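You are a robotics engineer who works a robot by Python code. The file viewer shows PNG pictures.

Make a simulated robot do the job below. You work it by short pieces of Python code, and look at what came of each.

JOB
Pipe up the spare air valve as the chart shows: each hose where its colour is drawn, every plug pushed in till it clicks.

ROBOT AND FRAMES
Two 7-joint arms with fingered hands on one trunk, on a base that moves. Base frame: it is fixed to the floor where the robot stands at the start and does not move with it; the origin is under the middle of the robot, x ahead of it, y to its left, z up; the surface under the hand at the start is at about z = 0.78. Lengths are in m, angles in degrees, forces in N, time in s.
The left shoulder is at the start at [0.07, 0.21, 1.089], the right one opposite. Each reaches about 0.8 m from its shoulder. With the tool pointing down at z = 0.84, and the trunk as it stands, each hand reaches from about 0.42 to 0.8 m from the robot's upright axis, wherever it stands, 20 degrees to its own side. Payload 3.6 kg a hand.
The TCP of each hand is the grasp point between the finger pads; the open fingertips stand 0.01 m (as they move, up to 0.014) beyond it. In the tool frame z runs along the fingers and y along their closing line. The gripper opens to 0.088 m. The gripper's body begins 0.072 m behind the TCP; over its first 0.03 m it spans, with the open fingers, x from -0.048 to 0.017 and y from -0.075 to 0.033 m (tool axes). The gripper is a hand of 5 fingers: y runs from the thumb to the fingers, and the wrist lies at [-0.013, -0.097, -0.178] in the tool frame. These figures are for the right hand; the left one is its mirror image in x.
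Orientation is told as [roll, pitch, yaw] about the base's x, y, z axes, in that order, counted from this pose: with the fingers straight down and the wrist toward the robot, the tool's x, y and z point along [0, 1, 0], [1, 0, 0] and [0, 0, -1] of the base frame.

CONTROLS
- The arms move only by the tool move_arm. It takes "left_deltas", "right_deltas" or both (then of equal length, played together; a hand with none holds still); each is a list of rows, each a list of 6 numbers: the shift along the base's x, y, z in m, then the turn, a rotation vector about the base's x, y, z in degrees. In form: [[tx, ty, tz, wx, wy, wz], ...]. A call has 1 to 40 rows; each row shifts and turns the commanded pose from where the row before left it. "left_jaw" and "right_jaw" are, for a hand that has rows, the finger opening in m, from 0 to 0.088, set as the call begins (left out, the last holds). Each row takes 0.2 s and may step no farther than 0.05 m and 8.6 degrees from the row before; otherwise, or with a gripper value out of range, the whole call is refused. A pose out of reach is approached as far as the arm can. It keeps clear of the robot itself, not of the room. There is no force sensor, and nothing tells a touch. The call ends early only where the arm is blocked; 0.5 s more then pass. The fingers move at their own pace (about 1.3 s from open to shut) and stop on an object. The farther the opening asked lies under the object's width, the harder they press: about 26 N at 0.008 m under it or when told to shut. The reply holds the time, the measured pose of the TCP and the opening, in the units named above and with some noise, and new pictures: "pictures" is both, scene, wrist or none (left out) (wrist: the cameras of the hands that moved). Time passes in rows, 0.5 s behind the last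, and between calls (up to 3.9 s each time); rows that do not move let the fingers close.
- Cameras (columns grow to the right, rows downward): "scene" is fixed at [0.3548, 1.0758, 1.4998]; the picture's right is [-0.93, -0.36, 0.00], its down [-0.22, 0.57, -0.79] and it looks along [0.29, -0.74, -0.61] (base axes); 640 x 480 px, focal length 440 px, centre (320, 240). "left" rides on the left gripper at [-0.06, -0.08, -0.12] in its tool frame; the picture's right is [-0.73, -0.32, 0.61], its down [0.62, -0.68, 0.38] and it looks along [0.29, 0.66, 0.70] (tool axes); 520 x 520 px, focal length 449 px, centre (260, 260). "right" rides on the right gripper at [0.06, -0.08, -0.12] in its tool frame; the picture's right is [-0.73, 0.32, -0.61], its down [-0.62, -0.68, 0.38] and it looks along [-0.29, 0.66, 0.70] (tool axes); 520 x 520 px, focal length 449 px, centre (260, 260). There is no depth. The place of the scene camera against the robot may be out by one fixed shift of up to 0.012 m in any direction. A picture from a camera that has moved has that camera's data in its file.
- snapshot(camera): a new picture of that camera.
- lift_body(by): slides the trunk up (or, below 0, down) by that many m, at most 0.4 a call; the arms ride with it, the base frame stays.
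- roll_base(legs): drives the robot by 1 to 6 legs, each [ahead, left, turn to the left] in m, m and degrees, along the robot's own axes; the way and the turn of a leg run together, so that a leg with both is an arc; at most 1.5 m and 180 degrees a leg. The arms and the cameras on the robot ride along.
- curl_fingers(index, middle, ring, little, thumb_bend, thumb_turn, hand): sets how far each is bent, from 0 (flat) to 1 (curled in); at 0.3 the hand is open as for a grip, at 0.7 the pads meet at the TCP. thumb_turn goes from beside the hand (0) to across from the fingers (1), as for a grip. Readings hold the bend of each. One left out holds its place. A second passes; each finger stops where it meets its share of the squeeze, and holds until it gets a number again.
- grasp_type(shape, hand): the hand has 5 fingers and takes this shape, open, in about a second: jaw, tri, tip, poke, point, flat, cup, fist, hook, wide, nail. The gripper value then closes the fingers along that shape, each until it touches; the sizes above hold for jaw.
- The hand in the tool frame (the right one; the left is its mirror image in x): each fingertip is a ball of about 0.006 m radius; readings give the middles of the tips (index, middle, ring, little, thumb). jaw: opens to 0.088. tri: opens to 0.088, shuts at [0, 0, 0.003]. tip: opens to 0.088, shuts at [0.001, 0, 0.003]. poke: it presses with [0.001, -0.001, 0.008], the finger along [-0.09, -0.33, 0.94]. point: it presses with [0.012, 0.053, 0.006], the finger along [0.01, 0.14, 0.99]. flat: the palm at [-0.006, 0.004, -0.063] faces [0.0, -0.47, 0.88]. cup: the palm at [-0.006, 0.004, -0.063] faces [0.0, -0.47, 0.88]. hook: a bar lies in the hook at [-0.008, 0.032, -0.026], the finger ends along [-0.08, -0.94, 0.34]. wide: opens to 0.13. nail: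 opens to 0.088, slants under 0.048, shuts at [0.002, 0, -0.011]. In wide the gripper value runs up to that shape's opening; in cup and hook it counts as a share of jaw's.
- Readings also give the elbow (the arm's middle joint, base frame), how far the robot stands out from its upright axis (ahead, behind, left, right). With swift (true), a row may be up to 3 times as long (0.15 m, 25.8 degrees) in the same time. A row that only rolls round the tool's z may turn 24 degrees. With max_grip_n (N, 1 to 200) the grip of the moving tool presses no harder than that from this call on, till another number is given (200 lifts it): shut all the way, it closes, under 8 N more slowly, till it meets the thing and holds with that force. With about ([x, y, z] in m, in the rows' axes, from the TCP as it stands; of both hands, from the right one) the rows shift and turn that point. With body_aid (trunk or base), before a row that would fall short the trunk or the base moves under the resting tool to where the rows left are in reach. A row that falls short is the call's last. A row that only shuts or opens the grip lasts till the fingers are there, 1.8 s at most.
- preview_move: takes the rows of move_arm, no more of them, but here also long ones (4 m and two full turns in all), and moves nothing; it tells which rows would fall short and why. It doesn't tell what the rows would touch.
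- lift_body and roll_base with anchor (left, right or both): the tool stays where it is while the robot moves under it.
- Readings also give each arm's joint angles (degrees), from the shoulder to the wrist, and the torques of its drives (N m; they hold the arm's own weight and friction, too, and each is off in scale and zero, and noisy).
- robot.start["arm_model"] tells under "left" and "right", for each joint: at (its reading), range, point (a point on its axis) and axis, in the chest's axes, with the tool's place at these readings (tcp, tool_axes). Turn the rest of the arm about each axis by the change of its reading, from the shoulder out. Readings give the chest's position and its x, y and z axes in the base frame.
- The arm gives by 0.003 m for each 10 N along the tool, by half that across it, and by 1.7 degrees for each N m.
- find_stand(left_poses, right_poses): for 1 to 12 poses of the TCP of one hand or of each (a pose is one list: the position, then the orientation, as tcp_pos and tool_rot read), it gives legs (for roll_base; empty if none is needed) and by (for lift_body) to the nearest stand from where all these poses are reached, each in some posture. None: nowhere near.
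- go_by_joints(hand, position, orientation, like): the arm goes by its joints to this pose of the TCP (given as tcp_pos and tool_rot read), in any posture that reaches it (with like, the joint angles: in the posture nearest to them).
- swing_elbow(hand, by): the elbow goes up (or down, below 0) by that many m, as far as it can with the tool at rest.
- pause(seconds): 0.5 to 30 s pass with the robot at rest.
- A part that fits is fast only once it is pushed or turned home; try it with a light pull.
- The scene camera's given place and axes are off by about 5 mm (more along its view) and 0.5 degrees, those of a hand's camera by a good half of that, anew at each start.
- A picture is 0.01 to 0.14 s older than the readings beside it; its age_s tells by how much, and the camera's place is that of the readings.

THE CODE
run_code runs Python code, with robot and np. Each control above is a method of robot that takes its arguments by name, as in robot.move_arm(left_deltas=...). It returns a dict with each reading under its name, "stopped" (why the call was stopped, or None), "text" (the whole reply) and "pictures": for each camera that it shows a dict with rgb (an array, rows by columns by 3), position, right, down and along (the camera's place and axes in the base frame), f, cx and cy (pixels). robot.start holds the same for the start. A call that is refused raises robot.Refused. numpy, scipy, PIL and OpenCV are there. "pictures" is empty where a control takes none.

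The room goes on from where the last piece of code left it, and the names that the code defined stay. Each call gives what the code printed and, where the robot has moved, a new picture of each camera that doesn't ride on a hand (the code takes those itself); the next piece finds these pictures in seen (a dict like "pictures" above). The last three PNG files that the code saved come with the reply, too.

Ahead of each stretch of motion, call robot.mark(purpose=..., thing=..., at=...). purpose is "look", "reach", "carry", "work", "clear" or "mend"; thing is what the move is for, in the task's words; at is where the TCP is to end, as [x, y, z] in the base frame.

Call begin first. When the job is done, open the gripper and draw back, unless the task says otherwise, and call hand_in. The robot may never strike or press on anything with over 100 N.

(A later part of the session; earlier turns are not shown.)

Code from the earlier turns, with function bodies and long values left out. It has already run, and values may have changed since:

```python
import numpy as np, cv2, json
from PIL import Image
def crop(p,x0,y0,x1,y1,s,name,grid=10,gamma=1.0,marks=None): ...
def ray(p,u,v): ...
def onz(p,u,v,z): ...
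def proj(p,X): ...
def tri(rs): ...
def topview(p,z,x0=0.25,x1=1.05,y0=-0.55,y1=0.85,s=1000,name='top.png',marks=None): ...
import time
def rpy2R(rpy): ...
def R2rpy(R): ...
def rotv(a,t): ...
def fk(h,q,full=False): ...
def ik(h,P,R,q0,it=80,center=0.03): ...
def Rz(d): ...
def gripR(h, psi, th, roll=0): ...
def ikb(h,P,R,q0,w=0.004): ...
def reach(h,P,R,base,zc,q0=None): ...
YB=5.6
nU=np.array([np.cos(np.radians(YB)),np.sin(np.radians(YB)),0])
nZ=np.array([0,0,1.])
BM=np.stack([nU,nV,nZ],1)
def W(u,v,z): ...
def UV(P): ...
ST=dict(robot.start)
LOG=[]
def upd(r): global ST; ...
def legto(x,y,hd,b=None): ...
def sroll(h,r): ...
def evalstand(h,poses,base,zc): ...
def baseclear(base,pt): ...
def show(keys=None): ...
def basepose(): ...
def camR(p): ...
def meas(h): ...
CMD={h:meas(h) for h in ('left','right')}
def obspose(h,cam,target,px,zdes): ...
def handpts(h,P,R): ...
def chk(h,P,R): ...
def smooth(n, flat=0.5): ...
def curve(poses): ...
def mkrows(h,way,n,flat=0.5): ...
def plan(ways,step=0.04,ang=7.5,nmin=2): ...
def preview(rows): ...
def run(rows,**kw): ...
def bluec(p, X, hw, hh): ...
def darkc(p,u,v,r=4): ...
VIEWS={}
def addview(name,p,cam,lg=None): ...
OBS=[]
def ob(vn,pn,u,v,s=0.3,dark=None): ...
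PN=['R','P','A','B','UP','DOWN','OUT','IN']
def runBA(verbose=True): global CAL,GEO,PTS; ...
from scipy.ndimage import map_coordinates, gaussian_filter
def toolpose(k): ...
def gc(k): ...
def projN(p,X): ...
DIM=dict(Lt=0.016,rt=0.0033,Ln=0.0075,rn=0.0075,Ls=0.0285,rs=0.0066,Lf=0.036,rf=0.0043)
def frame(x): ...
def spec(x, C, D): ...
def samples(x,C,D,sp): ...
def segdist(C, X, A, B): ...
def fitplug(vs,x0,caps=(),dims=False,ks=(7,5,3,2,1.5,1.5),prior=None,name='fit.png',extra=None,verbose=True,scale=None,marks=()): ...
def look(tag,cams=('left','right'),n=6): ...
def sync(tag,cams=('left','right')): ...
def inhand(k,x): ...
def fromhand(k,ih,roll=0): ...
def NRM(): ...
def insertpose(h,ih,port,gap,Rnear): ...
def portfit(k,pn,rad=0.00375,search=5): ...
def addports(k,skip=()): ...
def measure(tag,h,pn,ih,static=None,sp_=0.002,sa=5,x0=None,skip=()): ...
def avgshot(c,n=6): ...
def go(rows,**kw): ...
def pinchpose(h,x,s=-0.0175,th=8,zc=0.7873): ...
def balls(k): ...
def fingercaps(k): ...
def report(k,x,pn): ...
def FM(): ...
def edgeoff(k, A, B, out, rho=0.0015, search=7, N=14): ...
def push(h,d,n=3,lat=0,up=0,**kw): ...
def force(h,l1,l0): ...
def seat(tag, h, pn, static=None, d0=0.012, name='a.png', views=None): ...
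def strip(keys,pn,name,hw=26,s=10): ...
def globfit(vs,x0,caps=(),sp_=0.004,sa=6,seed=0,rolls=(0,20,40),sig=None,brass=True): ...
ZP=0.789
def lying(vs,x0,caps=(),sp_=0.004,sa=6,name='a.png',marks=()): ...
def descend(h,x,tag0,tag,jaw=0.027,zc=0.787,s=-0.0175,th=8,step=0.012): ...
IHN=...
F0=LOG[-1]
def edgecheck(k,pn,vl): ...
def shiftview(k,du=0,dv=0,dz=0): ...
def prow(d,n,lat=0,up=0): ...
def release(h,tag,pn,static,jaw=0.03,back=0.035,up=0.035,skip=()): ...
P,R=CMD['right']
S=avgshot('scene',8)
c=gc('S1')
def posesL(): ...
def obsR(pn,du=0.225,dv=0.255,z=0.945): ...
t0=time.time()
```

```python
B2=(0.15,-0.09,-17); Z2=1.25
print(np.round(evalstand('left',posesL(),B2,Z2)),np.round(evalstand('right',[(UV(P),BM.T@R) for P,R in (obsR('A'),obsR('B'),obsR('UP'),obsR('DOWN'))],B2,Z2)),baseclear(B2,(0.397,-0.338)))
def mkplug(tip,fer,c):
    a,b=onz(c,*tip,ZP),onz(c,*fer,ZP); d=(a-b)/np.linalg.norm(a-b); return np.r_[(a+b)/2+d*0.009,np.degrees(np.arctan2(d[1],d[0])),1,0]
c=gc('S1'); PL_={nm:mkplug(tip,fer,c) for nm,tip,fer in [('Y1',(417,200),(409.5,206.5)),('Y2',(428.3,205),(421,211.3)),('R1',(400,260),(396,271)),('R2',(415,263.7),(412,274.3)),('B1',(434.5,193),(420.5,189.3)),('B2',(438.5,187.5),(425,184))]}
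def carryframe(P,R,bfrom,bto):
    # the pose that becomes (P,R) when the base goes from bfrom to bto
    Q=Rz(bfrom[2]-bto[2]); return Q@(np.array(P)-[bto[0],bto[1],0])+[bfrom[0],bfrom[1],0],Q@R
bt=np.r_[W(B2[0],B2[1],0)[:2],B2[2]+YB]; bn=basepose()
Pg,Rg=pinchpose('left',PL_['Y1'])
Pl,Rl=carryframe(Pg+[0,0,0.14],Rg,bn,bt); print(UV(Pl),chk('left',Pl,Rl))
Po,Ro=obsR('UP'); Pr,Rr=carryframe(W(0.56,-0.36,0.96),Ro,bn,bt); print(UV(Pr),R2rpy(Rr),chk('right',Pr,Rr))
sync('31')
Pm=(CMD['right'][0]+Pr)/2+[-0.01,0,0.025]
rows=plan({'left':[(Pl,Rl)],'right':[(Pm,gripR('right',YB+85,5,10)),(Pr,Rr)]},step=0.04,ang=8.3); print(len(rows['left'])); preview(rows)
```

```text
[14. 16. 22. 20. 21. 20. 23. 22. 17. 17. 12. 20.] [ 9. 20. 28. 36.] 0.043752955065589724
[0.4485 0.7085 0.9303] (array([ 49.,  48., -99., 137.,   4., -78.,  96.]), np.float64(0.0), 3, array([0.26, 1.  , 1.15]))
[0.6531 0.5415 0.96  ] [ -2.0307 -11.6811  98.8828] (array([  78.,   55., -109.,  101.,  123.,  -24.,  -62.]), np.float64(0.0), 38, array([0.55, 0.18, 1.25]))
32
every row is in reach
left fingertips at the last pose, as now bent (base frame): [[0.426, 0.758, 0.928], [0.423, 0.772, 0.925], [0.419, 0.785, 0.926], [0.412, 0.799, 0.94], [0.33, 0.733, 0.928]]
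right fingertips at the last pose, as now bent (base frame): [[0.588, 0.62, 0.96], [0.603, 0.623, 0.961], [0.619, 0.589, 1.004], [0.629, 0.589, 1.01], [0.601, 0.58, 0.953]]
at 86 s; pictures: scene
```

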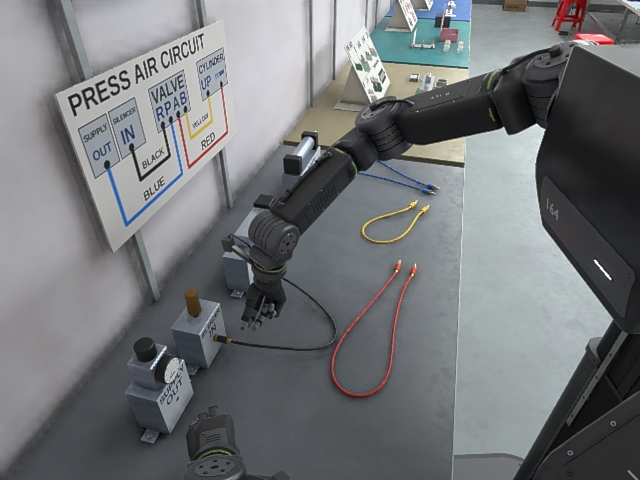

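```python
def legclear(leg,b=None):
    b=basepose() if b is None else b; out=[]
    for s in np.linspace(0.001,1,40):
        t=np.radians(leg[2])*s+1e-9; V=np.array([[np.sin(t),-(1-np.cos(t))],[1-np.cos(t),np.sin(t)]])/t
        p=np.r_[b[:2]+Rz(b[2])[:2,:2]@V@(np.array(leg[:2])*s),0]; q=UV(p); bb=(q[0],q[1],b[2]+leg[2]*s-YB)
        out.append([baseclear(bb,(0.407,0.834)),baseclear(bb,(0.397,-0.338)),-q[0]])
    return np.min(out,0)*[1,1,-1]
robot.mark(purpose='reach',thing='yellow hose plug',at=list(map(float,Pg)))
r=go(rows)
r=upd(robot.grasp_type(shape='tri',hand='left'))
leg=legto(*bt); print(leg,legclear(leg))
assert min(legclear(leg)[:2])>0.03
r=upd(robot.roll_base(legs=[leg])); show()
look('32')
a=crop(VIEWS['L32']['p'],0,0,520,520,1,None,grid=40);b=crop(VIEWS['R32']['p'],0,0,520,520,1,None,grid=40); Image.fromarray(np.hstack([a,b])).save('a.png')
```

```text
left t 94.4 tcp [0.3773 0.7478 0.9301] err mm [ 0.1 -1.1 -0.2] deg [-0.04 -0.22 -0.  ] q [-18.7, 13.6, -26.4, 137.6, -5.2, -77.8, 26.5] gap 0.0875
right t 94.4 tcp [0.5975 0.6004 0.9602] err mm [ 0.3 -2.3  0.2] deg [-0.24 -0.3   0.26] q [103.4, 42.4, -146.8, 101.4, 19.7, 15.9, 54.8] gap 0.031
[-0.014786025841382068, -0.6284909825563822, -34.77313918771295] [0.077  0.0438 0.2026]
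time_s 99.2
left_tcp_pos [0.5008, -0.0609, 0.9282]
left_tool_rot [-8.2, -0.2, -16.8]
right_tcp_pos [0.6016, -0.3068, 0.9603]
right_tool_rot [-2.2, -11.2, 65.0]
left_joint angles [-18.6, 13.7, -26.3, 137.6, -5.1, -77.8, 26.5]
right_joint angles [103.4, 42.3, -146.7, 101.4, 19.7, 15.9, 54.9]
left_elbow [0.2107, 0.1855, 1.0092]
right_elbow [0.3835, -0.5368, 1.3333]
robot x, y, heading [0.1609, -0.0805, -10.7]
chest position [0.1617, -0.0798, 1.3011]
stands out [0.525, 0.267, 0.338, 0.483]
at 99 s; pictures: scene, a.png
```

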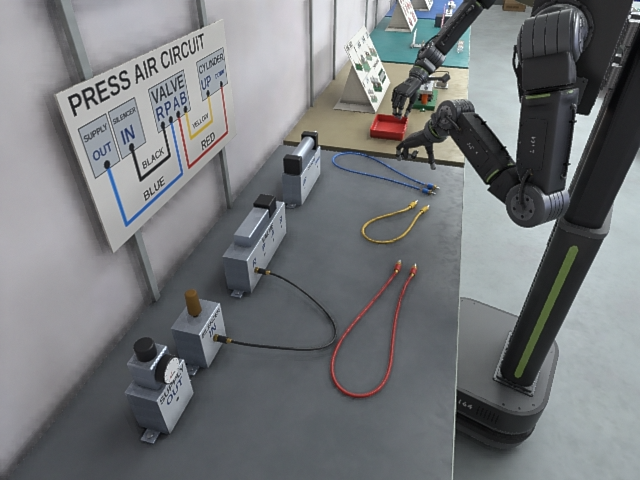

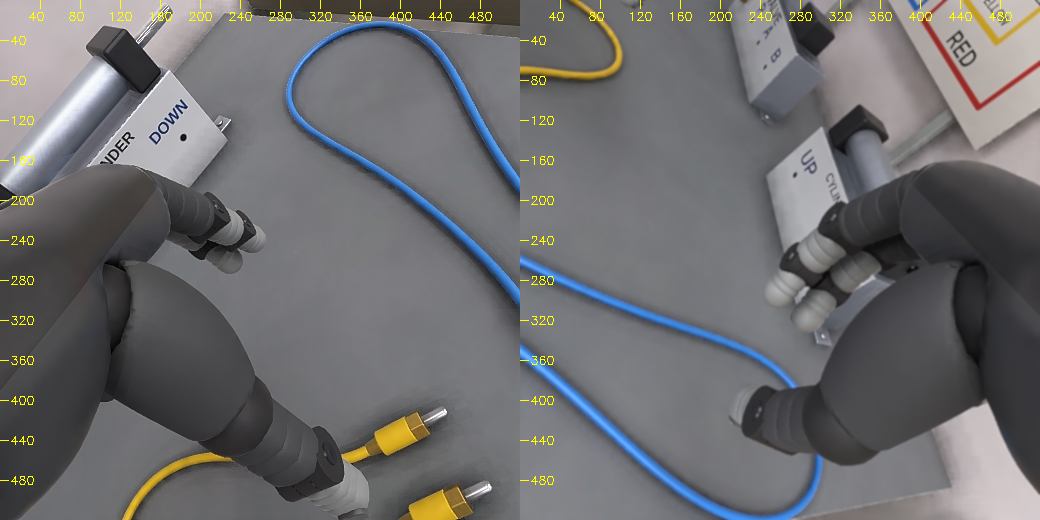

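```python
DONE=['R','IN']
addports('L32',skip=DONE);addports('R32',skip=DONE); runBA(False)
y1=lying(['L32'],PL_['Y1'],caps=fingercaps('L32'),sp_=0.004,name='b.png')
y2=lying(['L32'],PL_['Y2'],caps=fingercaps('L32'),sp_=0.004,name='c.png')
print(PL_['Y1'],PL_['Y2'])
```

```text
L32 DOWN [182.93 137.06] off [-0.14  0.6 ] res 0.056 con 0.89
R32 P [231.65  19.7 ] off [-0.11  0.42] res 0.033 con 0.63
R32 A [237.79  42.15] off [-0.19  0.51] res 0.034 con 0.63
R32 B [244.6   66.57] off [-0.2   0.43] res 0.035 con 0.65
R32 UP [274.51 174.5 ] off [-0.31  0.55] res 0.047 con 0.7
glob [1.22, 1.2, 1.17]
plug [   0.489    -0.0741    0.789  -109.1465    0.844    45.9904] sd [0.1  0.06 0.2 ] [0.3 0.4 1.8] cost 19.1 n [69] 
glob [1.0, 1.0, 0.99]
plug [   0.4517   -0.0607    0.789  -110.1963    0.977    -7.6055] sd [0.06 0.06 0.21] [0.2 0.4 1.3] cost 11.5 n [64] 
[   0.4889   -0.0749    0.789  -107.4722    1.        0.    ] [   0.4519   -0.06      0.789  -108.6355    1.        0.    ]
at 99 s; pictures: b.png, c.png
```

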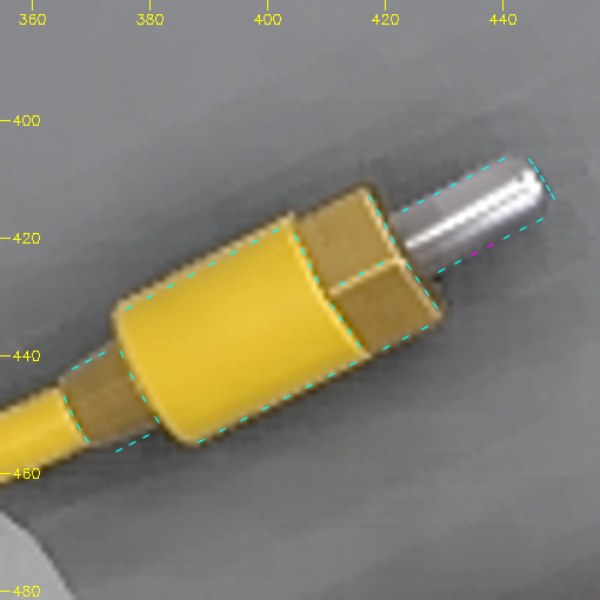

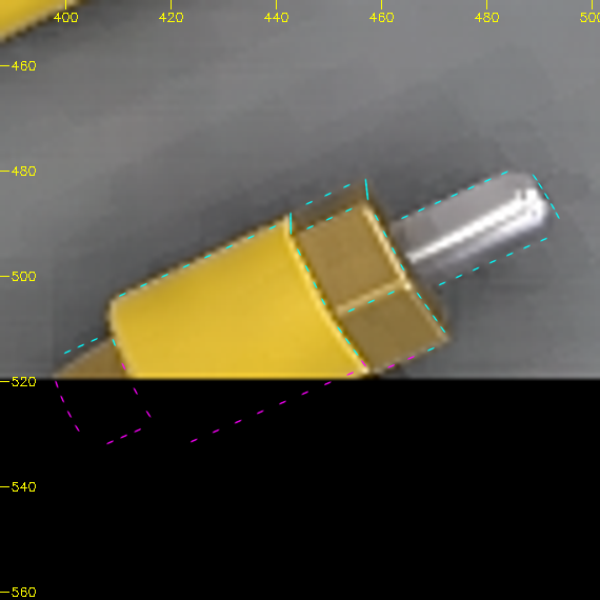

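```python
DIM['rs']=0.0068
r=upd(robot.lift_body(by=-0.048)); show(['left_tcp_pos','right_tcp_pos','chest position'])
look('33')
sync('33'); Pg,Rg=pinchpose('left',y1,zc=0.787)
r=go(plan({'left':[(Pg+[0,0,0.03],Rg),(Pg,Rg)]},step=0.014),left_jaw=0.027); show(['left_fingertips'])
look('34',('left',)); k='L34'
y1=lying([k],y1,caps=fingercaps(k),sp_=0.0015,sa=2,marks=balls(k)); report(k,y1,'B'); print('ball z',[round(b[2],4) for b in balls(k)])
```

```text
left_tcp_pos [0.5018, -0.061, 0.8821]
right_tcp_pos [0.601, -0.3077, 0.9121]
chest position [0.1624, -0.081, 1.2541]
left t 102.5 tcp [ 0.4964 -0.0586  0.7915] err mm [ 0.6 -1.1  1.5] deg [-0.    0.    0.15] q [-22.3, 16.0, -26.1, 122.1, -4.8, -58.0, 27.0] gap 0.0265
left_fingertips [[-0.0061, 0.0209, 0.0039], [0.007, 0.0188, 0.0033], [0.021, -0.0057, -0.0471], [0.0316, -0.0075, -0.0514], [0.0001, -0.0201, 0.0029]]
glob [1.21, 1.13, 1.12]
plug [   0.4909   -0.0738    0.7872 -109.8546    0.8224   -5.1837] sd [0.37 0.05 0.57] [0.3 0.5 1.2] cost 13.6 n [57] 
tip in -332.13 left -287.03 up -38.45 mm; yaw -115.2 pitch 0.8;  [s -10.3 dy -20.9 out 1.0] [s -23.3 dy -18.6 out -0.0] [s -16.0 dy 20.2 out 1.3] inhand [-15.9  -0.2   6.2] [-0.992 -0.015  0.125]
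ball z [np.float64(0.7881), np.float64(0.7869), np.float64(0.7882)]
at 102 s; pictures: scene, a.png
```

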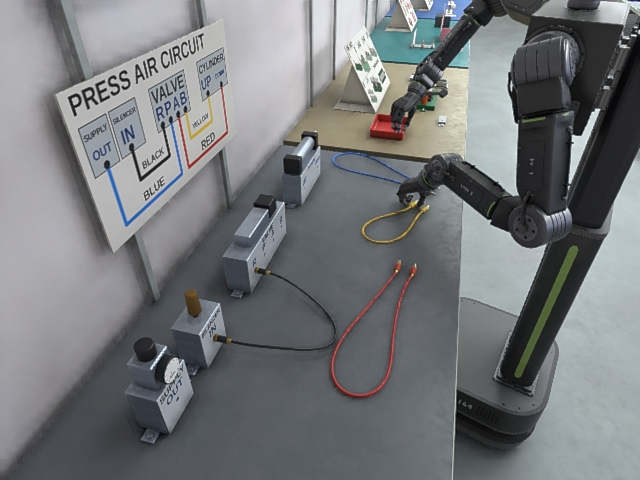

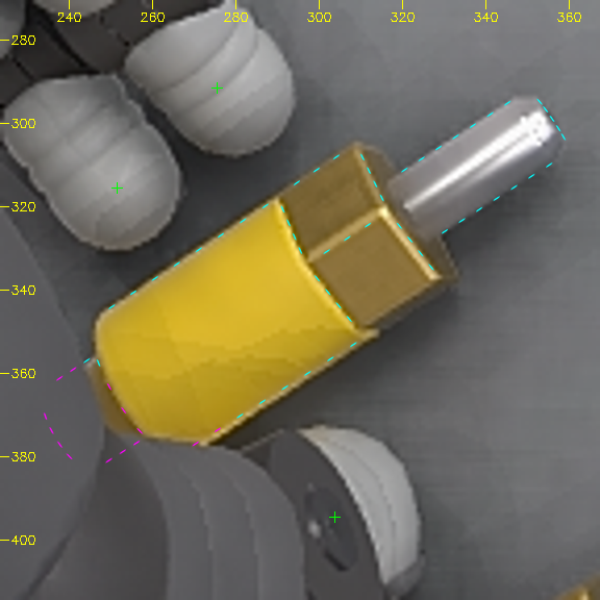

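```python
def plan(ways,step=0.04,ang=7.5,nmin=2,span={}):
    for n in range(nmin,41):
        rows={}
        for h,w in ways.items():
            a,b=span.get(h,(0,1)); i,j=int(round(a*n)),int(round(b*n))
            if j-i<1: break
            rows[h]=[[0.]*6]*i+mkrows(h,w,j-i)+[[0.]*6]*(n-j)
        if len(rows)<len(ways): continue
        a=np.vstack(list(rows.values()))
        if np.linalg.norm(a[:,:3],axis=1).max()<=step and np.linalg.norm(a[:,3:],axis=1).max()<=ang: return rows
    raise Exception('too long')
def grip(h,x,shift=0):
    a=frame(x)[0]*shift
    r=run({h:[[float(a[0]),float(a[1]),0,0,0,0]]},max_grip_n=18,**{h+'_jaw':0.0}); show([h+'_fingertips'])
    assert 0.007<ST[h+'_finger_gap']<0.015
grip('left',y1,-0.0007)
IHN['left']=(np.array([-0.0172,-0.0012,0.0064]),np.array([-0.985,-0.015,0.17]))
IH=IHN['left']
Pi,Ri=insertpose('left',IH,'B',0.027,gripR('left',YB,8,-30))
robot.mark(purpose='carry',thing='yellow hose plug to valve port B',at=list(map(float,Pi)))
P,R=CMD['left']
rows=plan({'left':[(P+[0.005,0,0.025],R),(W(0.60,-0.035,0.84),gripR('left',YB-65,8,-10)),(W(0.705,0.115,0.835),gripR('left',YB-15,8,-25)),(Pi,Ri)],'right':[obsR('B',du=0.215,dv=0.245,z=0.94)]},step=0.032,span={'right':(0.25,1)})
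r=go(rows); show(['left_fingertips'])
xk,IH=measure('35','left','B',IH,skip=DONE)
a=crop(VIEWS['L35']['p'],0,0,520,520,1,None,grid=40);b=crop(VIEWS['R35']['p'],0,0,520,520,1,None,grid=40); Image.fromarray(np.hstack([a,b])).save('b.png')
```

```text
left t 103.9 tcp [ 0.4971 -0.0577  0.7917] err mm [ 1.  -0.9  1.7] deg [ 0.09 -0.03  0.25] q [-22.4, 16.1, -26.0, 122.2, -4.9, -58.0, 27.0] gap 0.008
left_fingertips [[-0.0072, 0.0094, 0.0037], [0.0068, 0.0115, 0.0034], [0.0207, -0.0056, -0.0486], [0.0306, -0.0074, -0.053], [0.0007, -0.0109, 0.0017]]
left t 112.2 tcp [0.7305 0.2256 0.8263] err mm [-0.6 -1.  -2. ] deg [-0.19 -0.02 -0.02] q [63.8, 62.6, -95.5, 82.8, 68.4, -59.5, 141.6] gap 0.0033
right t 112.2 tcp [0.7014 0.0293 0.8398] err mm [-0.9  0.3 -1. ] deg [-0.4  -0.21  0.26] q [79.1, -15.2, -137.4, 51.1, 14.1, 7.9, 88.5] gap 0.031
left_fingertips [[-0.0075, 0.007, 0.0035], [0.0079, 0.0107, 0.0033], [0.0209, -0.0037, -0.055], [0.0308, -0.0037, -0.0592], [0.0026, -0.0116, 0.0026]]
R35 A [279.46  73.59] off [-1.16 -0.42] res 0.049 con 0.75
R35 B [297.2  125.32] off [-1.41 -0.34] res 0.052 con 0.78
glob [1.96, 1.79, 1.75]
plug [ 0.7503  0.2196  0.8268 -9.9449  9.8484 17.7477] sd [0.04 0.04 0.1 ] [0.2 0.3 1.2] cost 30.4 n [70, 53] 
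tip in -27.18 left -9.96 up 3.46 mm; yaw -15.3 pitch 9.8;  [s -15.5 dy -9.8 out 2.4] [s -31.2 dy -8.4 out 0.4] [s -19.1 dy 10.0 out 2.8] inhand [-18.3  -7.8   8.1] [-0.935 -0.324  0.144]
at 112 s; pictures: scene, a.png, b.png
```

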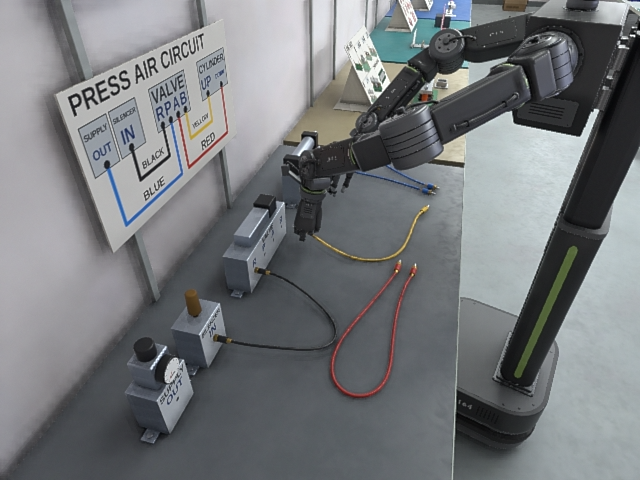

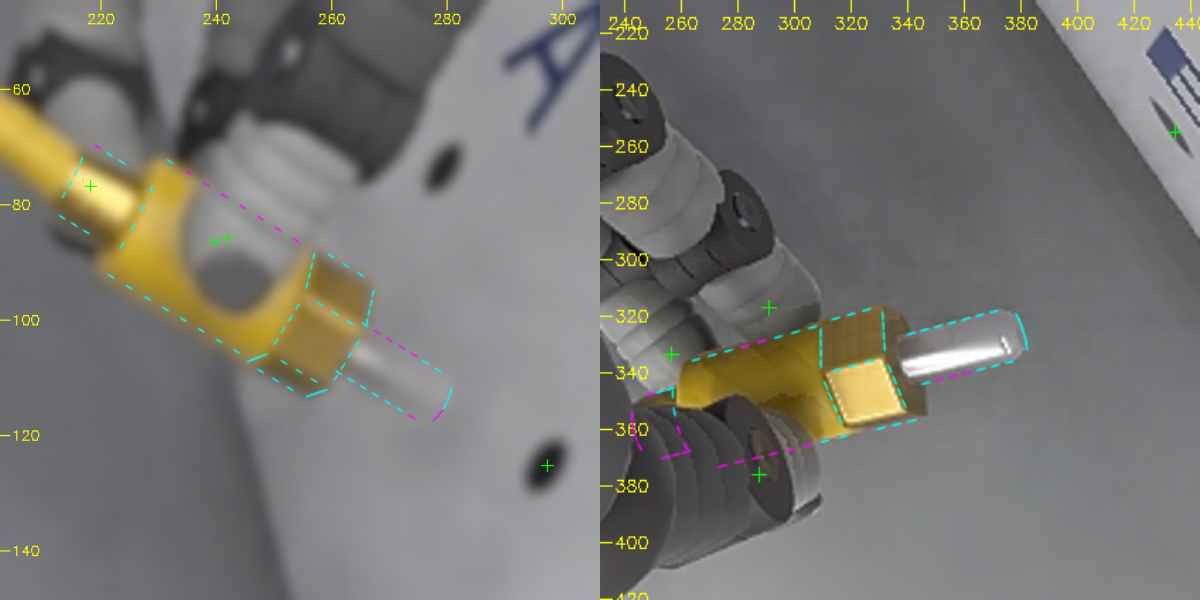

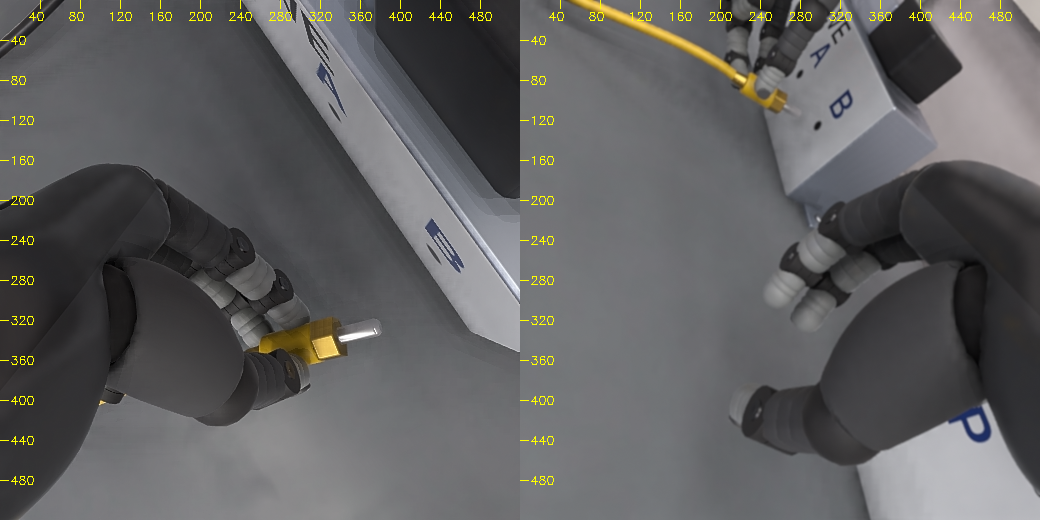

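```python
print([(pn,portfit('L35',pn)) for pn in('A','B')])
def addports(k,skip=()):
    for pn in PN:
        if pn in skip or any(o[0]==k and o[1]==pn for o in OBS): continue
        f=portfit(k,pn)
        if f and f[2]<0.1 and f[3]>0.3 and np.abs(f[1]).max()<5: ob(k,pn,*f[0],0.2); print(k,pn,f[0].round(2),'off',f[1].round(2),'res',round(f[2],3),'con',round(f[3],2))
addports('L35',skip=DONE); runBA(False)
xk=fitplug(['R35','L35'],xk,caps=fingercaps('L35'),name='a.png',ks=(4,3,2,1.5),marks=[PTS['B']]); IH=report('L35',xk,'B')
sync('35',('left',))
Pi,Ri=insertpose('left',IH,'B',0.012,CMD['left'][1]); print(chk('left',Pi,Ri),chk('left',Pi+0.034*nU,Ri),handpts('left',Pi+0.029*nU,Ri))
```

```text
[('A', (array([333.9756, 111.4979]), array([-0.9461, -1.206 ]), np.float64(0.11406897250204427), np.float64(0.6433242229643539))), ('B', (array([433.3413, 253.5067]), array([-1.4104, -1.9732]), np.float64(0.10654311931048985), np.float64(0.6000534515281333)))]
plug [ 0.7503  0.2196  0.8268 -9.9462  9.8392 17.7623] sd [0.04 0.04 0.1 ] [0.2 0.3 1.2] cost 30.4 n [70, 53] 
tip in -27.18 left -9.96 up 3.45 mm; yaw -15.3 pitch 9.8;  [s -15.5 dy -9.8 out 2.4] [s -31.2 dy -8.4 out 0.3] [s -19.1 dy 10.0 out 2.8] inhand [-18.3  -7.8   8.1] [-0.935 -0.324  0.144]
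(array([  75.,   53., -110.,   68.,   89.,  -65.,  144.]), np.float64(0.0), 16, array([0.53, 0.25, 1.19])) (array([  74.,   47., -110.,   54.,   94.,  -66.,  136.]), np.float64(0.0), 15, array([0.55, 0.22, 1.18])) {'tcp': [0.791, 0.155, 0.83], 'thumb': [0.807, 0.114, 0.852], 'index': [0.78, 0.196, 0.805], 'little': [0.74, 0.189, 0.822], 'knuck': [0.782, 0.21, 0.857], 'wrist': [0.785, 0.152, 1.033], 'cam': [0.856, 0.165, 0.971]}
at 112 s; pictures: a.png
```

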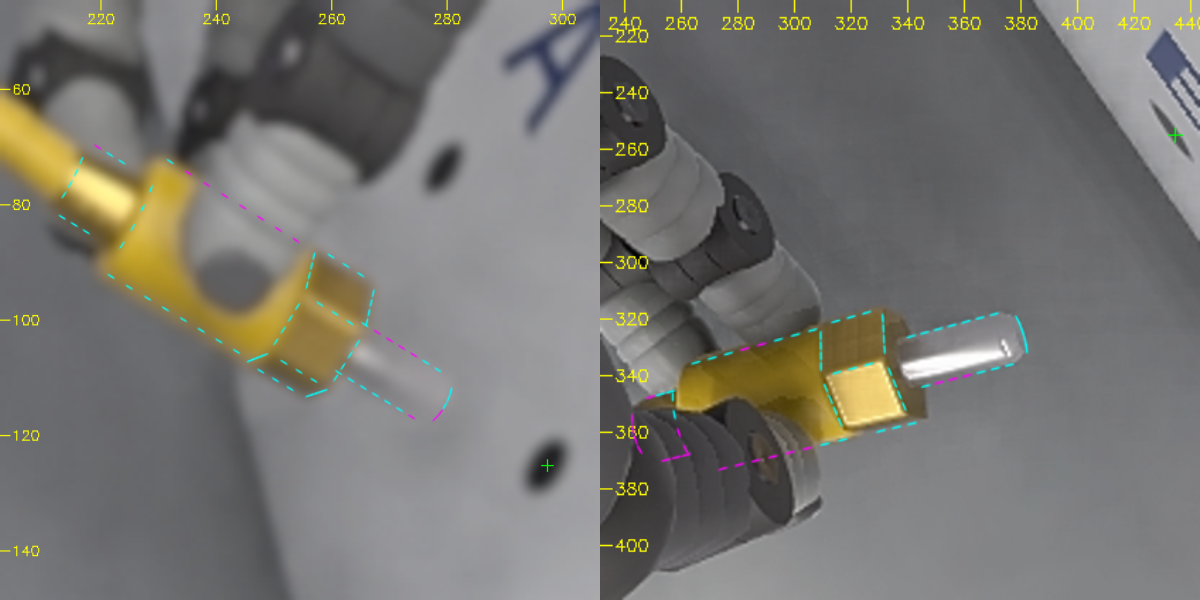

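```python
def addports(k,skip=()):
    for pn in PN:
        if pn in skip or any(o[0]==k and o[1]==pn for o in OBS): continue
        f=portfit(k,pn)
        if f and f[2]<(0.13 if k[0]=='L' else 0.085) and f[3]>0.35 and np.abs(f[1]).max()<5: ob(k,pn,*f[0],0.2); print(k,pn,f[0].round(2),'off',f[1].round(2),'res',round(f[2],3),'con',round(f[3],2))
addports('L35',skip=DONE); runBA(False)
xk=fitplug(['R35','L35'],xk,caps=fingercaps('L35'),name=None,ks=(4,3,2,1.5)); IH=report('L35',xk,'B')
sync('35',('left',))
Pi,Ri=insertpose('left',IH,'B',0.014,CMD['left'][1])
r=go(plan({'left':[(Pi,Ri)]},step=0.008,ang=5)); show(['left_fingertips'])
xk,IH=measure('36','left','B',IH,static='R35',sp_=0.002,sa=5,skip=DONE)
crop(VIEWS['L36']['p'],0,0,520,520,1,'b.png',grid=40)
```

```text
L35 A [333.98 111.5 ] off [-0.95 -1.21] res 0.114 con 0.64
L35 B [433.34 253.51] off [-1.41 -1.97] res 0.107 con 0.6
plug [  0.7501   0.219    0.8269 -10.081    9.5541  18.493 ] sd [0.06 0.04 0.1 ] [0.2 0.4 1.1] cost 40.1 n [69, 53] 
tip in -27.38 left -10.68 up 3.60 mm; yaw -15.4 pitch 9.6;  [s -15.4 dy -10.0 out 2.3] [s -31.0 dy -8.7 out 0.2] [s -19.0 dy 9.7 out 2.7] inhand [-18.1  -8.    8.1] [-0.934 -0.323  0.149]
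left t 113.7 tcp [0.7426 0.2272 0.8304] err mm [ 1.4 -1.8  1. ] deg [-0.   -0.03 -0.14] q [64.9, 55.3, -92.6, 69.3, 79.7, -71.0, 144.1] gap 0.0032
left_fingertips [[-0.0075, 0.007, 0.0035], [0.0079, 0.0107, 0.0033], [0.0209, -0.0037, -0.055], [0.0308, -0.0037, -0.0592], [0.0026, -0.0116, 0.0026]]
R36 B [296.91 124.85] off [-0.4  -0.42] res 0.053 con 0.77
glob [1.98, 1.83, 1.81]
plug [ 0.7628  0.2263  0.8256  4.2709  2.4307 19.7453] sd [0.06 0.05 0.13] [0.2 0.4 1.2] cost 42.4 n [61, 46] 
tip in -13.33 left -1.16 up 0.58 mm; yaw -1.0 pitch 2.4;  [s -15.6 dy -8.9 out 3.6] [s -31.2 dy -7.0 out 2.0] [s -18.5 dy 10.7 out 4.2] inhand [-18.1  -7.5   9. ] [-0.927 -0.356  0.118]
at 114 s; pictures: scene, a.png, b.png
```

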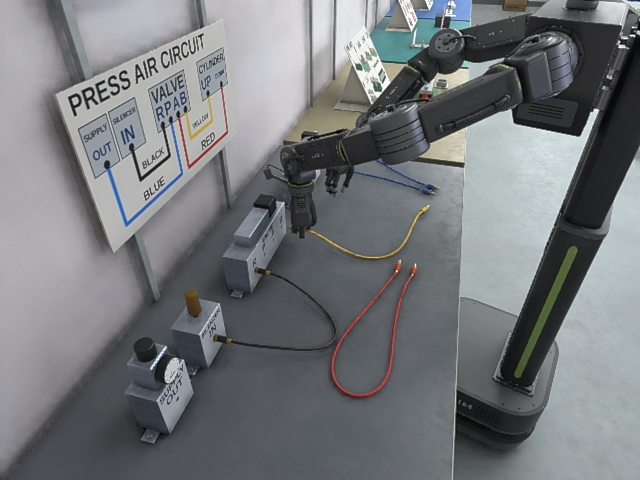

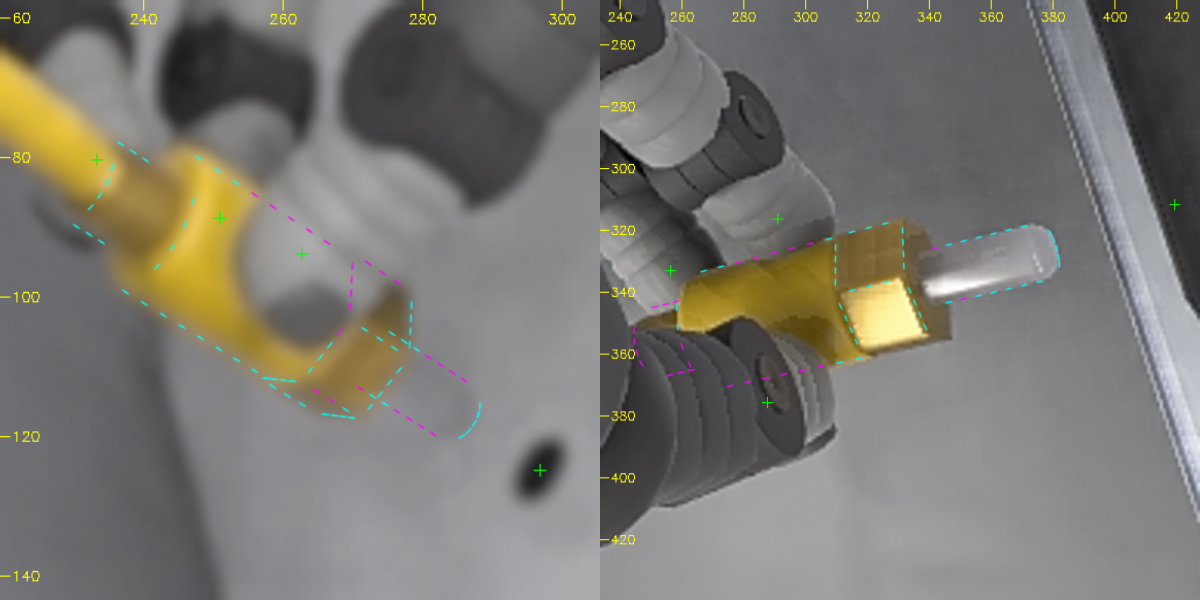

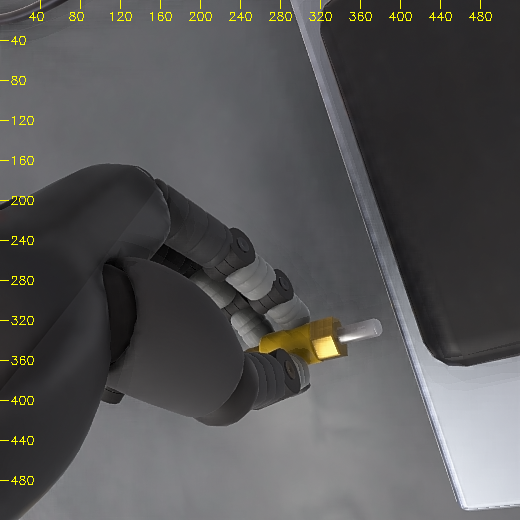

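```python
def edgeprof(k,A,B,out,rho=0.0015,search=2.5,N=30):
    c=gc(k); C=c['position']; im=c['rgb'].astype(float).mean(2); t=(B-A)/np.linalg.norm(B-A); ss=np.arange(-search,search+.01,0.05)*1e-3; prof=[]
    for s in np.linspace(0,1,N):
        X=A+(B-A)*s-rho*(out[0]+out[1]); nn=np.cross(t,X-C); nn/=np.linalg.norm(nn)
        if nn@(out[0]+out[1])<0: nn=-nn
        Q=projN(c,X+np.outer(rho+ss,nn))
        if Q.min()<1 or Q.max()>518: continue
        prof.append(map_coordinates(im,[Q[:,1],Q[:,0]],order=3,mode='nearest'))
    if len(prof)<3: return None
    p=np.median(prof,0); g=gaussian_filter(p,1.5,order=1,mode='nearest'); a=np.abs(g)
    pk=[i for i in range(2,len(a)-2) if a[i]>=a[i-1] and a[i]>a[i+1] and a[i]>0.25*a.max()]
    return [(round(ss[i]*1e3,2),round(float(g[i]),1)) for i in pk],(FM().T@nn).round(2)
def edgecheck(k,pn,vl,vr=(0.025,-0.025)):
    O=PTS[pn]; F=FM()
    print(k,'front',edgeprof(k,O+F@[0,vr[0],0.055],O+F@[0,vr[1],0.055],[-F[:,0],nZ]))
    print(k,'side',edgeprof(k,O+F@[0.003,vl,0.055],O+F@[0.03,vl,0.055],[np.sign(vl)*F[:,1],nZ]))
    print(k,'vert',edgeprof(k,O+F@[0,vl,-0.035],O+F@[0,vl,0.03],[np.sign(vl)*F[:,1],-F[:,0]]))
edgecheck('L35','B',-0.0345);edgecheck('L36','B',-0.0345)
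for k in('R16','R17'): edgecheck(k,'R',0.0345)
for k in('R26','R27'): edgecheck(k,'IN',-0.0412)
IH35=(np.array([-0.0181,-0.008,0.0081]),np.array([-0.934,-0.323,0.149]))
def watchshift(ko,kh,ih,x):
    # how far the watching camera sees the plug from where the hand's pose and the known seat put it
    x0=fromhand(kh,ih,x[5]); c=gc(ko); out=[]
    for s in(-0.004,): 
        A=x0[:3]+frame(x0)[0]*s; B=x[:3]+frame(x)[0]*s; v=(A-c['position']); v/=np.linalg.norm(v); d=B-A; print('line of sight',(FM().T@v).round(2),'shift across it',(FM().T@(d-v*(d@v))*1e3).round(2))
xo=fitplug(['R36'],xk,caps=fingercaps('L36'),name=None,ks=(2,1.5),prior=[.001,.001,.001,0.5,0.5,3])
watchshift('R36','L36',IH35,xo)
```

```text
L35 front ([(np.float64(-2.35), 12.5), (np.float64(-2.05), -5.1), (np.float64(-1.15), -9.7), (np.float64(-0.75), 20.2)], array([-0.98, -0.  , -0.22]))
L35 side None
L35 vert ([(np.float64(-0.2), -15.3)], array([-0.81, -0.59,  0.  ]))
L36 front ([(np.float64(-1.95), 5.8), (np.float64(-1.3), -4.8), (np.float64(-0.85), -14.4), (np.float64(-0.5), 13.7), (np.float64(-0.25), -10.2)], array([-0.99, -0.  ,  0.14]))
L36 side None
L36 vert ([(np.float64(-2.3), -0.1), (np.float64(-1.35), 0.1), (np.float64(-0.7), 0.2), (np.float64(1.05), 0.1), (np.float64(1.85), -0.3), (np.float64(2.05), 0.4), (np.float64(2.25), -0.2), (np.float64(2.35), 0.1)], array([-0.96,  0.28,  0.  ]))
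R16 front ([(np.float64(-2.25), 1.9), (np.float64(-1.75), -2.3), (np.float64(-1.4), -1.3), (np.float64(-0.85), -3.7), (np.float64(-0.3), -4.1)], array([-1.  , -0.  ,  0.07]))
R16 side ([(np.float64(-0.05), -4.9)], array([-0.  ,  0.96,  0.28]))
R16 vert ([(np.float64(0.2), -0.1), (np.float64(1.25), 0.3), (np.float64(1.45), -0.1), (np.float64(1.6), 0.3), (np.float64(1.95), 0.2), (np.float64(2.25), 0.2)], array([-0.97, -0.24,  0.  ]))
R17 front ([(np.float64(-1.95), 1.2), (np.float64(-1.5), -1.6), (np.float64(-0.65), -4.3), (np.float64(-0.05), -3.4)], array([-0.99, -0.  ,  0.11]))
R17 side ([(np.float64(0.3), -4.7)], array([-0.  ,  0.95,  0.32]))
R17 vert ([(np.float64(-2.4), -0.0), (np.float64(-1.65), -0.1), (np.float64(-1.4), -0.1), (np.float64(-0.95), -0.1), (np.float64(-0.55), -0.0), (np.float64(0.15), -0.1), (np.float64(0.7), -0.1), (np.float64(1.55), -0.0), (np.float64(2.0), 0.0)], array([-0.95, -0.32,  0.  ]))
R26 front ([(np.float64(-1.3), -2.1), (np.float64(-0.8), 4.8), (np.float64(-0.3), -1.9), (np.float64(0.25), -5.1), (np.float64(0.55), 2.2), (np.float64(0.8), -2.0), (np.float64(1.1), 1.5), (np.float64(1.3), -1.3), (np.float64(1.6), 3.7)], array([-0.99, -0.  , -0.16]))
R26 side ([(np.float64(-0.55), 1.6), (np.float64(1.05), -6.1)], array([-0.  , -1.  ,  0.05]))
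R26 vert ([(np.float64(0.6), -6.2)], array([-0.31, -0.95,  0.  ]))
R27 front ([(np.float64(-0.0), -6.9)], array([-1.  , -0.  ,  0.03]))
R27 side ([(np.float64(-1.75), 2.8), (np.float64(-0.6), -5.1), (np.float64(-0.1), -7.4)], array([-0.  , -1.  ,  0.06]))
R27 vert ([(np.float64(1.45), -3.8)], array([-0.9 ,  0.43,  0.  ]))
plug [ 0.7624  0.2261  0.8258  3.9791  2.5598 18.3857] sd [0.55 0.83 0.38] [0.5 0.4 2.8] cost 23.2 n [60] 
line of sight [ 0.57  0.75 -0.34] shift across it [-0.45 -0.11 -1.  ]
at 114 s; pictures: none, as the robot has not moved
```

```python
O=PTS['B'];F=FM()
print(edgeprof('L36',O+F@[0.002,-0.0345,0.055],O+F@[0.02,-0.0345,0.055],[-F[:,1],nZ],search=1.3))
print(projN(gc('L36'),[O+F@[0.0,-0.0345,0.055],O+F@[0.008,-0.0345,0.055]]))
crop(VIEWS['L36']['p'],440,470,520,520,10,'a.png',grid=10,marks=projN(gc('L36'),[O+F@[0.0,-0.0345,0.054],O+F@[0.008,-0.0345,0.054]]))
```

```text
([(np.float64(-0.2), -7.8), (np.float64(0.2), -14.1)], array([-0.  , -0.9 ,  0.43]))
[[457.0981 513.1241]
 [501.2714 509.1244]]
at 114 s; pictures: a.png
```

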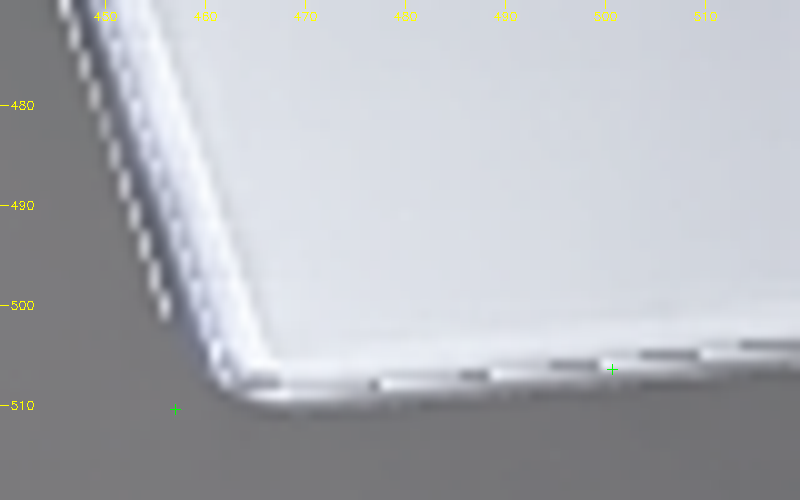

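```python
sync('36',('left',))
Pi,Ri=insertpose('left',IH,'B',0.0025,CMD['left'][1]); Pi=Pi+0.00015*F[:,1]
robot.mark(purpose='work',thing='push yellow hose plug into valve port B',at=list(map(float,Pi+0.0165*NRM())))
r=go(plan({'left':[(Pi,Ri)]},step=0.006,nmin=3)); F0=LOG[-1]
xk,IH=measure('37','left','B',IH,static='R35',sp_=0.001,sa=1.5,skip=PN)
print(edgeprof('L37',O+F@[0.002,-0.0345,0.055],O+F@[0.03,-0.0345,0.055],[-F[:,1],nZ],search=1.5))
edgecheck('L37','B',-0.0345,vr=(-0.01,-0.03))
crop(VIEWS['L37']['p'],0,0,520,520,1,'b.png',grid=40)
```

```text
left t 114.7 tcp [0.7538 0.2296 0.8316] err mm [ 1.  -0.2  0.3] deg [0.03 0.28 0.06] q [65.5, 51.7, -91.8, 62.0, 82.3, -74.1, 140.3] gap 0.0032
glob [1.05, 1.01, 0.99]
plug [ 0.772   0.2272  0.8271  2.8894 -0.9566 17.5506] sd [0.09 0.13 0.11] [0.4 0.4 3.3] cost 25.6 n [60, 13] 
tip in -4.09 left -1.49 up 1.21 mm; yaw -2.4 pitch -1.0;  [s -13.8 dy -9.9 out 2.2] [s -29.3 dy -7.7 out 0.1] [s -15.9 dy 9.5 out 2.8] inhand [-15.5  -8.2   7.8] [-0.911 -0.385  0.149]
None
L37 front ([(np.float64(-1.9), -9.8), (np.float64(-1.4), -13.6), (np.float64(-1.1), 5.8)], array([-0.95,  0.  ,  0.32]))
L37 side None
L37 vert ([(np.float64(-0.55), 0.3), (np.float64(-0.05), -0.3), (np.float64(0.3), 0.1), (np.float64(1.55), 0.4), (np.float64(1.9), -0.6)], array([-0.83,  0.55,  0.  ]))
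at 115 s; pictures: scene, a.png, b.png
```

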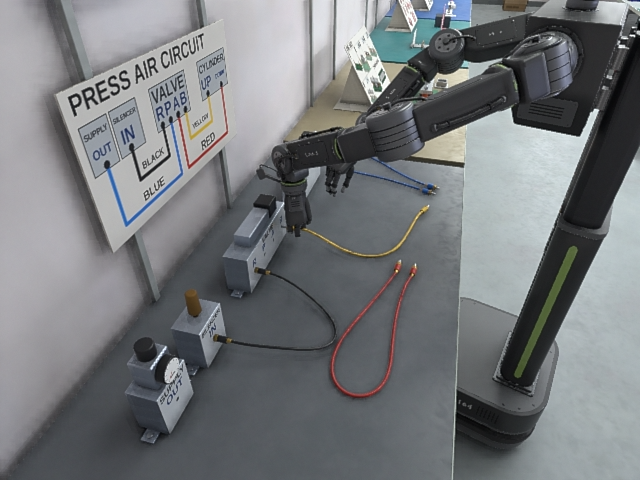

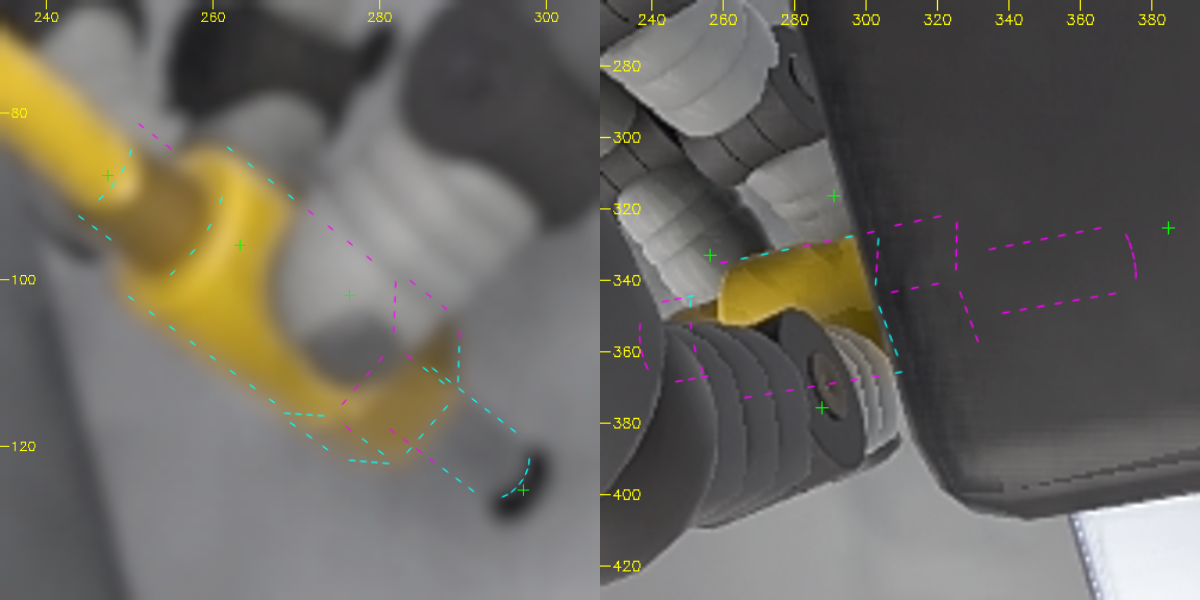

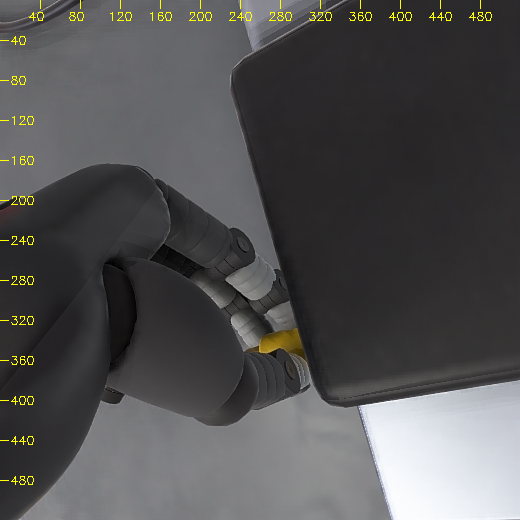

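```python
def fuse(ko,kh,ih,pn,cons=(),roll=0,name='a.png',sp=0.0007):
    # plug pose from the watching camera; cons: (direction in face frame, measured edge offset in mm) of the holding camera
    x0=fromhand(kh,ih,roll); F=FM()
    def ex(y):
        d=F.T@(y[:3]-x0[:3]); return np.array([(-d@np.array(nn)-o*1e-3)/0.00025 for nn,o in cons]+[0])
    x=x0
    g=globfit([ko],x0,caps=fingercaps(kh),sig=[sp]*3+[0.5,0.5],rolls=(roll,))
    x=fitplug([ko],x0,caps=fingercaps(kh),name=name,ks=(2.5,2,1.5,1.5),prior=[sp]*3+[0.7,0.7,3],extra=ex,marks=[PTS[pn]])
    print('hand-only:',end=' '); report(kh,x0,pn); print('fused:',end=' '); report(kh,x,pn); return x
xk=fuse('R37','L37',IH35,'B',cons=[((-0.95,0,0.32),-0.9)],roll=18)
```

```text
glob [0.85]
plug [ 0.7733  0.2289  0.8263  4.9209 -1.8718 20.1413] sd [0.2  0.33 0.16] [0.7 0.4 3.6] cost 26.4 n [62] 
hand-only: tip in -1.72 left 0.35 up 0.20 mm; yaw 1.0 pitch -2.7;  [s -15.4 dy -10.0 out 2.3] [s -31.1 dy -8.7 out 0.2] [s -19.0 dy 9.7 out 2.7] inhand [-18.1  -8.    8.1] [-0.935 -0.323  0.149]
fused: tip in -2.69 left 0.56 up 0.25 mm; yaw -0.4 pitch -1.9;  [s -14.7 dy -9.0 out 2.2] [s -30.3 dy -7.2 out 0.1] [s -17.7 dy 10.7 out 2.7] inhand [-17.4  -7.1   7.9] [-0.925 -0.349  0.147]
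at 115 s; pictures: a.png
```

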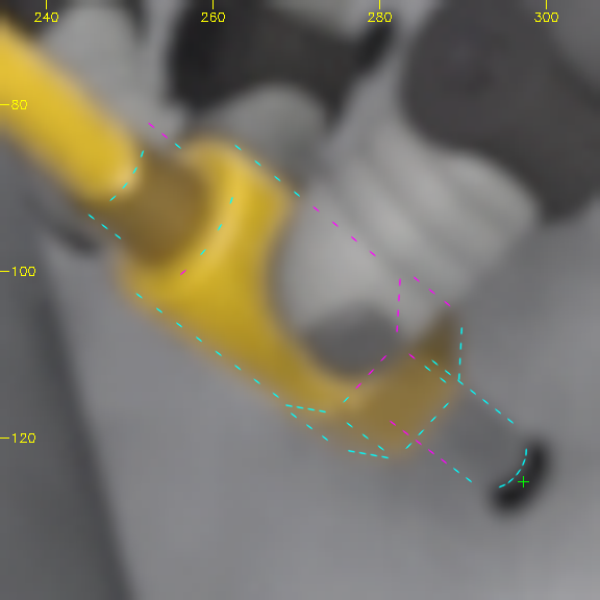

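```python
r=run({'left':prow(0.0095,4,lat=-0.0005,up=-0.0002)}); print('force',force('left',LOG[-1],F0).round(1)); show(['left_fingertips'])
xs,_=seat('38','left','B',static='R35',d0=0.005,name='b.png')
strip(['R37','R38'],'B','a.png',hw=32,s=8)
```

```text
left t 116.1 tcp [0.7614 0.2308 0.8304] err mm [-0.9  0.6 -0.7] deg [0.07 0.4  0.01] q [65.5, 49.7, -91.4, 57.9, 82.7, -74.3, 138.2] gap 0.0027
force [ 6.2 -1.6 -1.3]
left_fingertips [[-0.0075, 0.007, 0.0035], [0.0069, 0.011, 0.004], [0.0209, -0.0037, -0.055], [0.0308, -0.0037, -0.0592], [0.0028, -0.0099, 0.0021]]
glob [0.89, 0.85, 0.83]
plug [ 0.7828  0.2295  0.8256  2.3031  0.7808 18.6707] sd [0.38 0.34 0.18] [0.9 0.5 3. ] cost 34.1 n [66] 
tip in 6.83 left -0.30 up 0.17 mm; yaw -3.0 pitch 0.8;  [s -18.0 dy -9.1 out 3.0] [s -32.6 dy -7.1 out 0.7] [s -20.6 dy 8.9 out 4.1] inhand [-19.3  -9.5   8.8] [-0.904 -0.408  0.124]
at 116 s; pictures: scene, b.png, a.png
```

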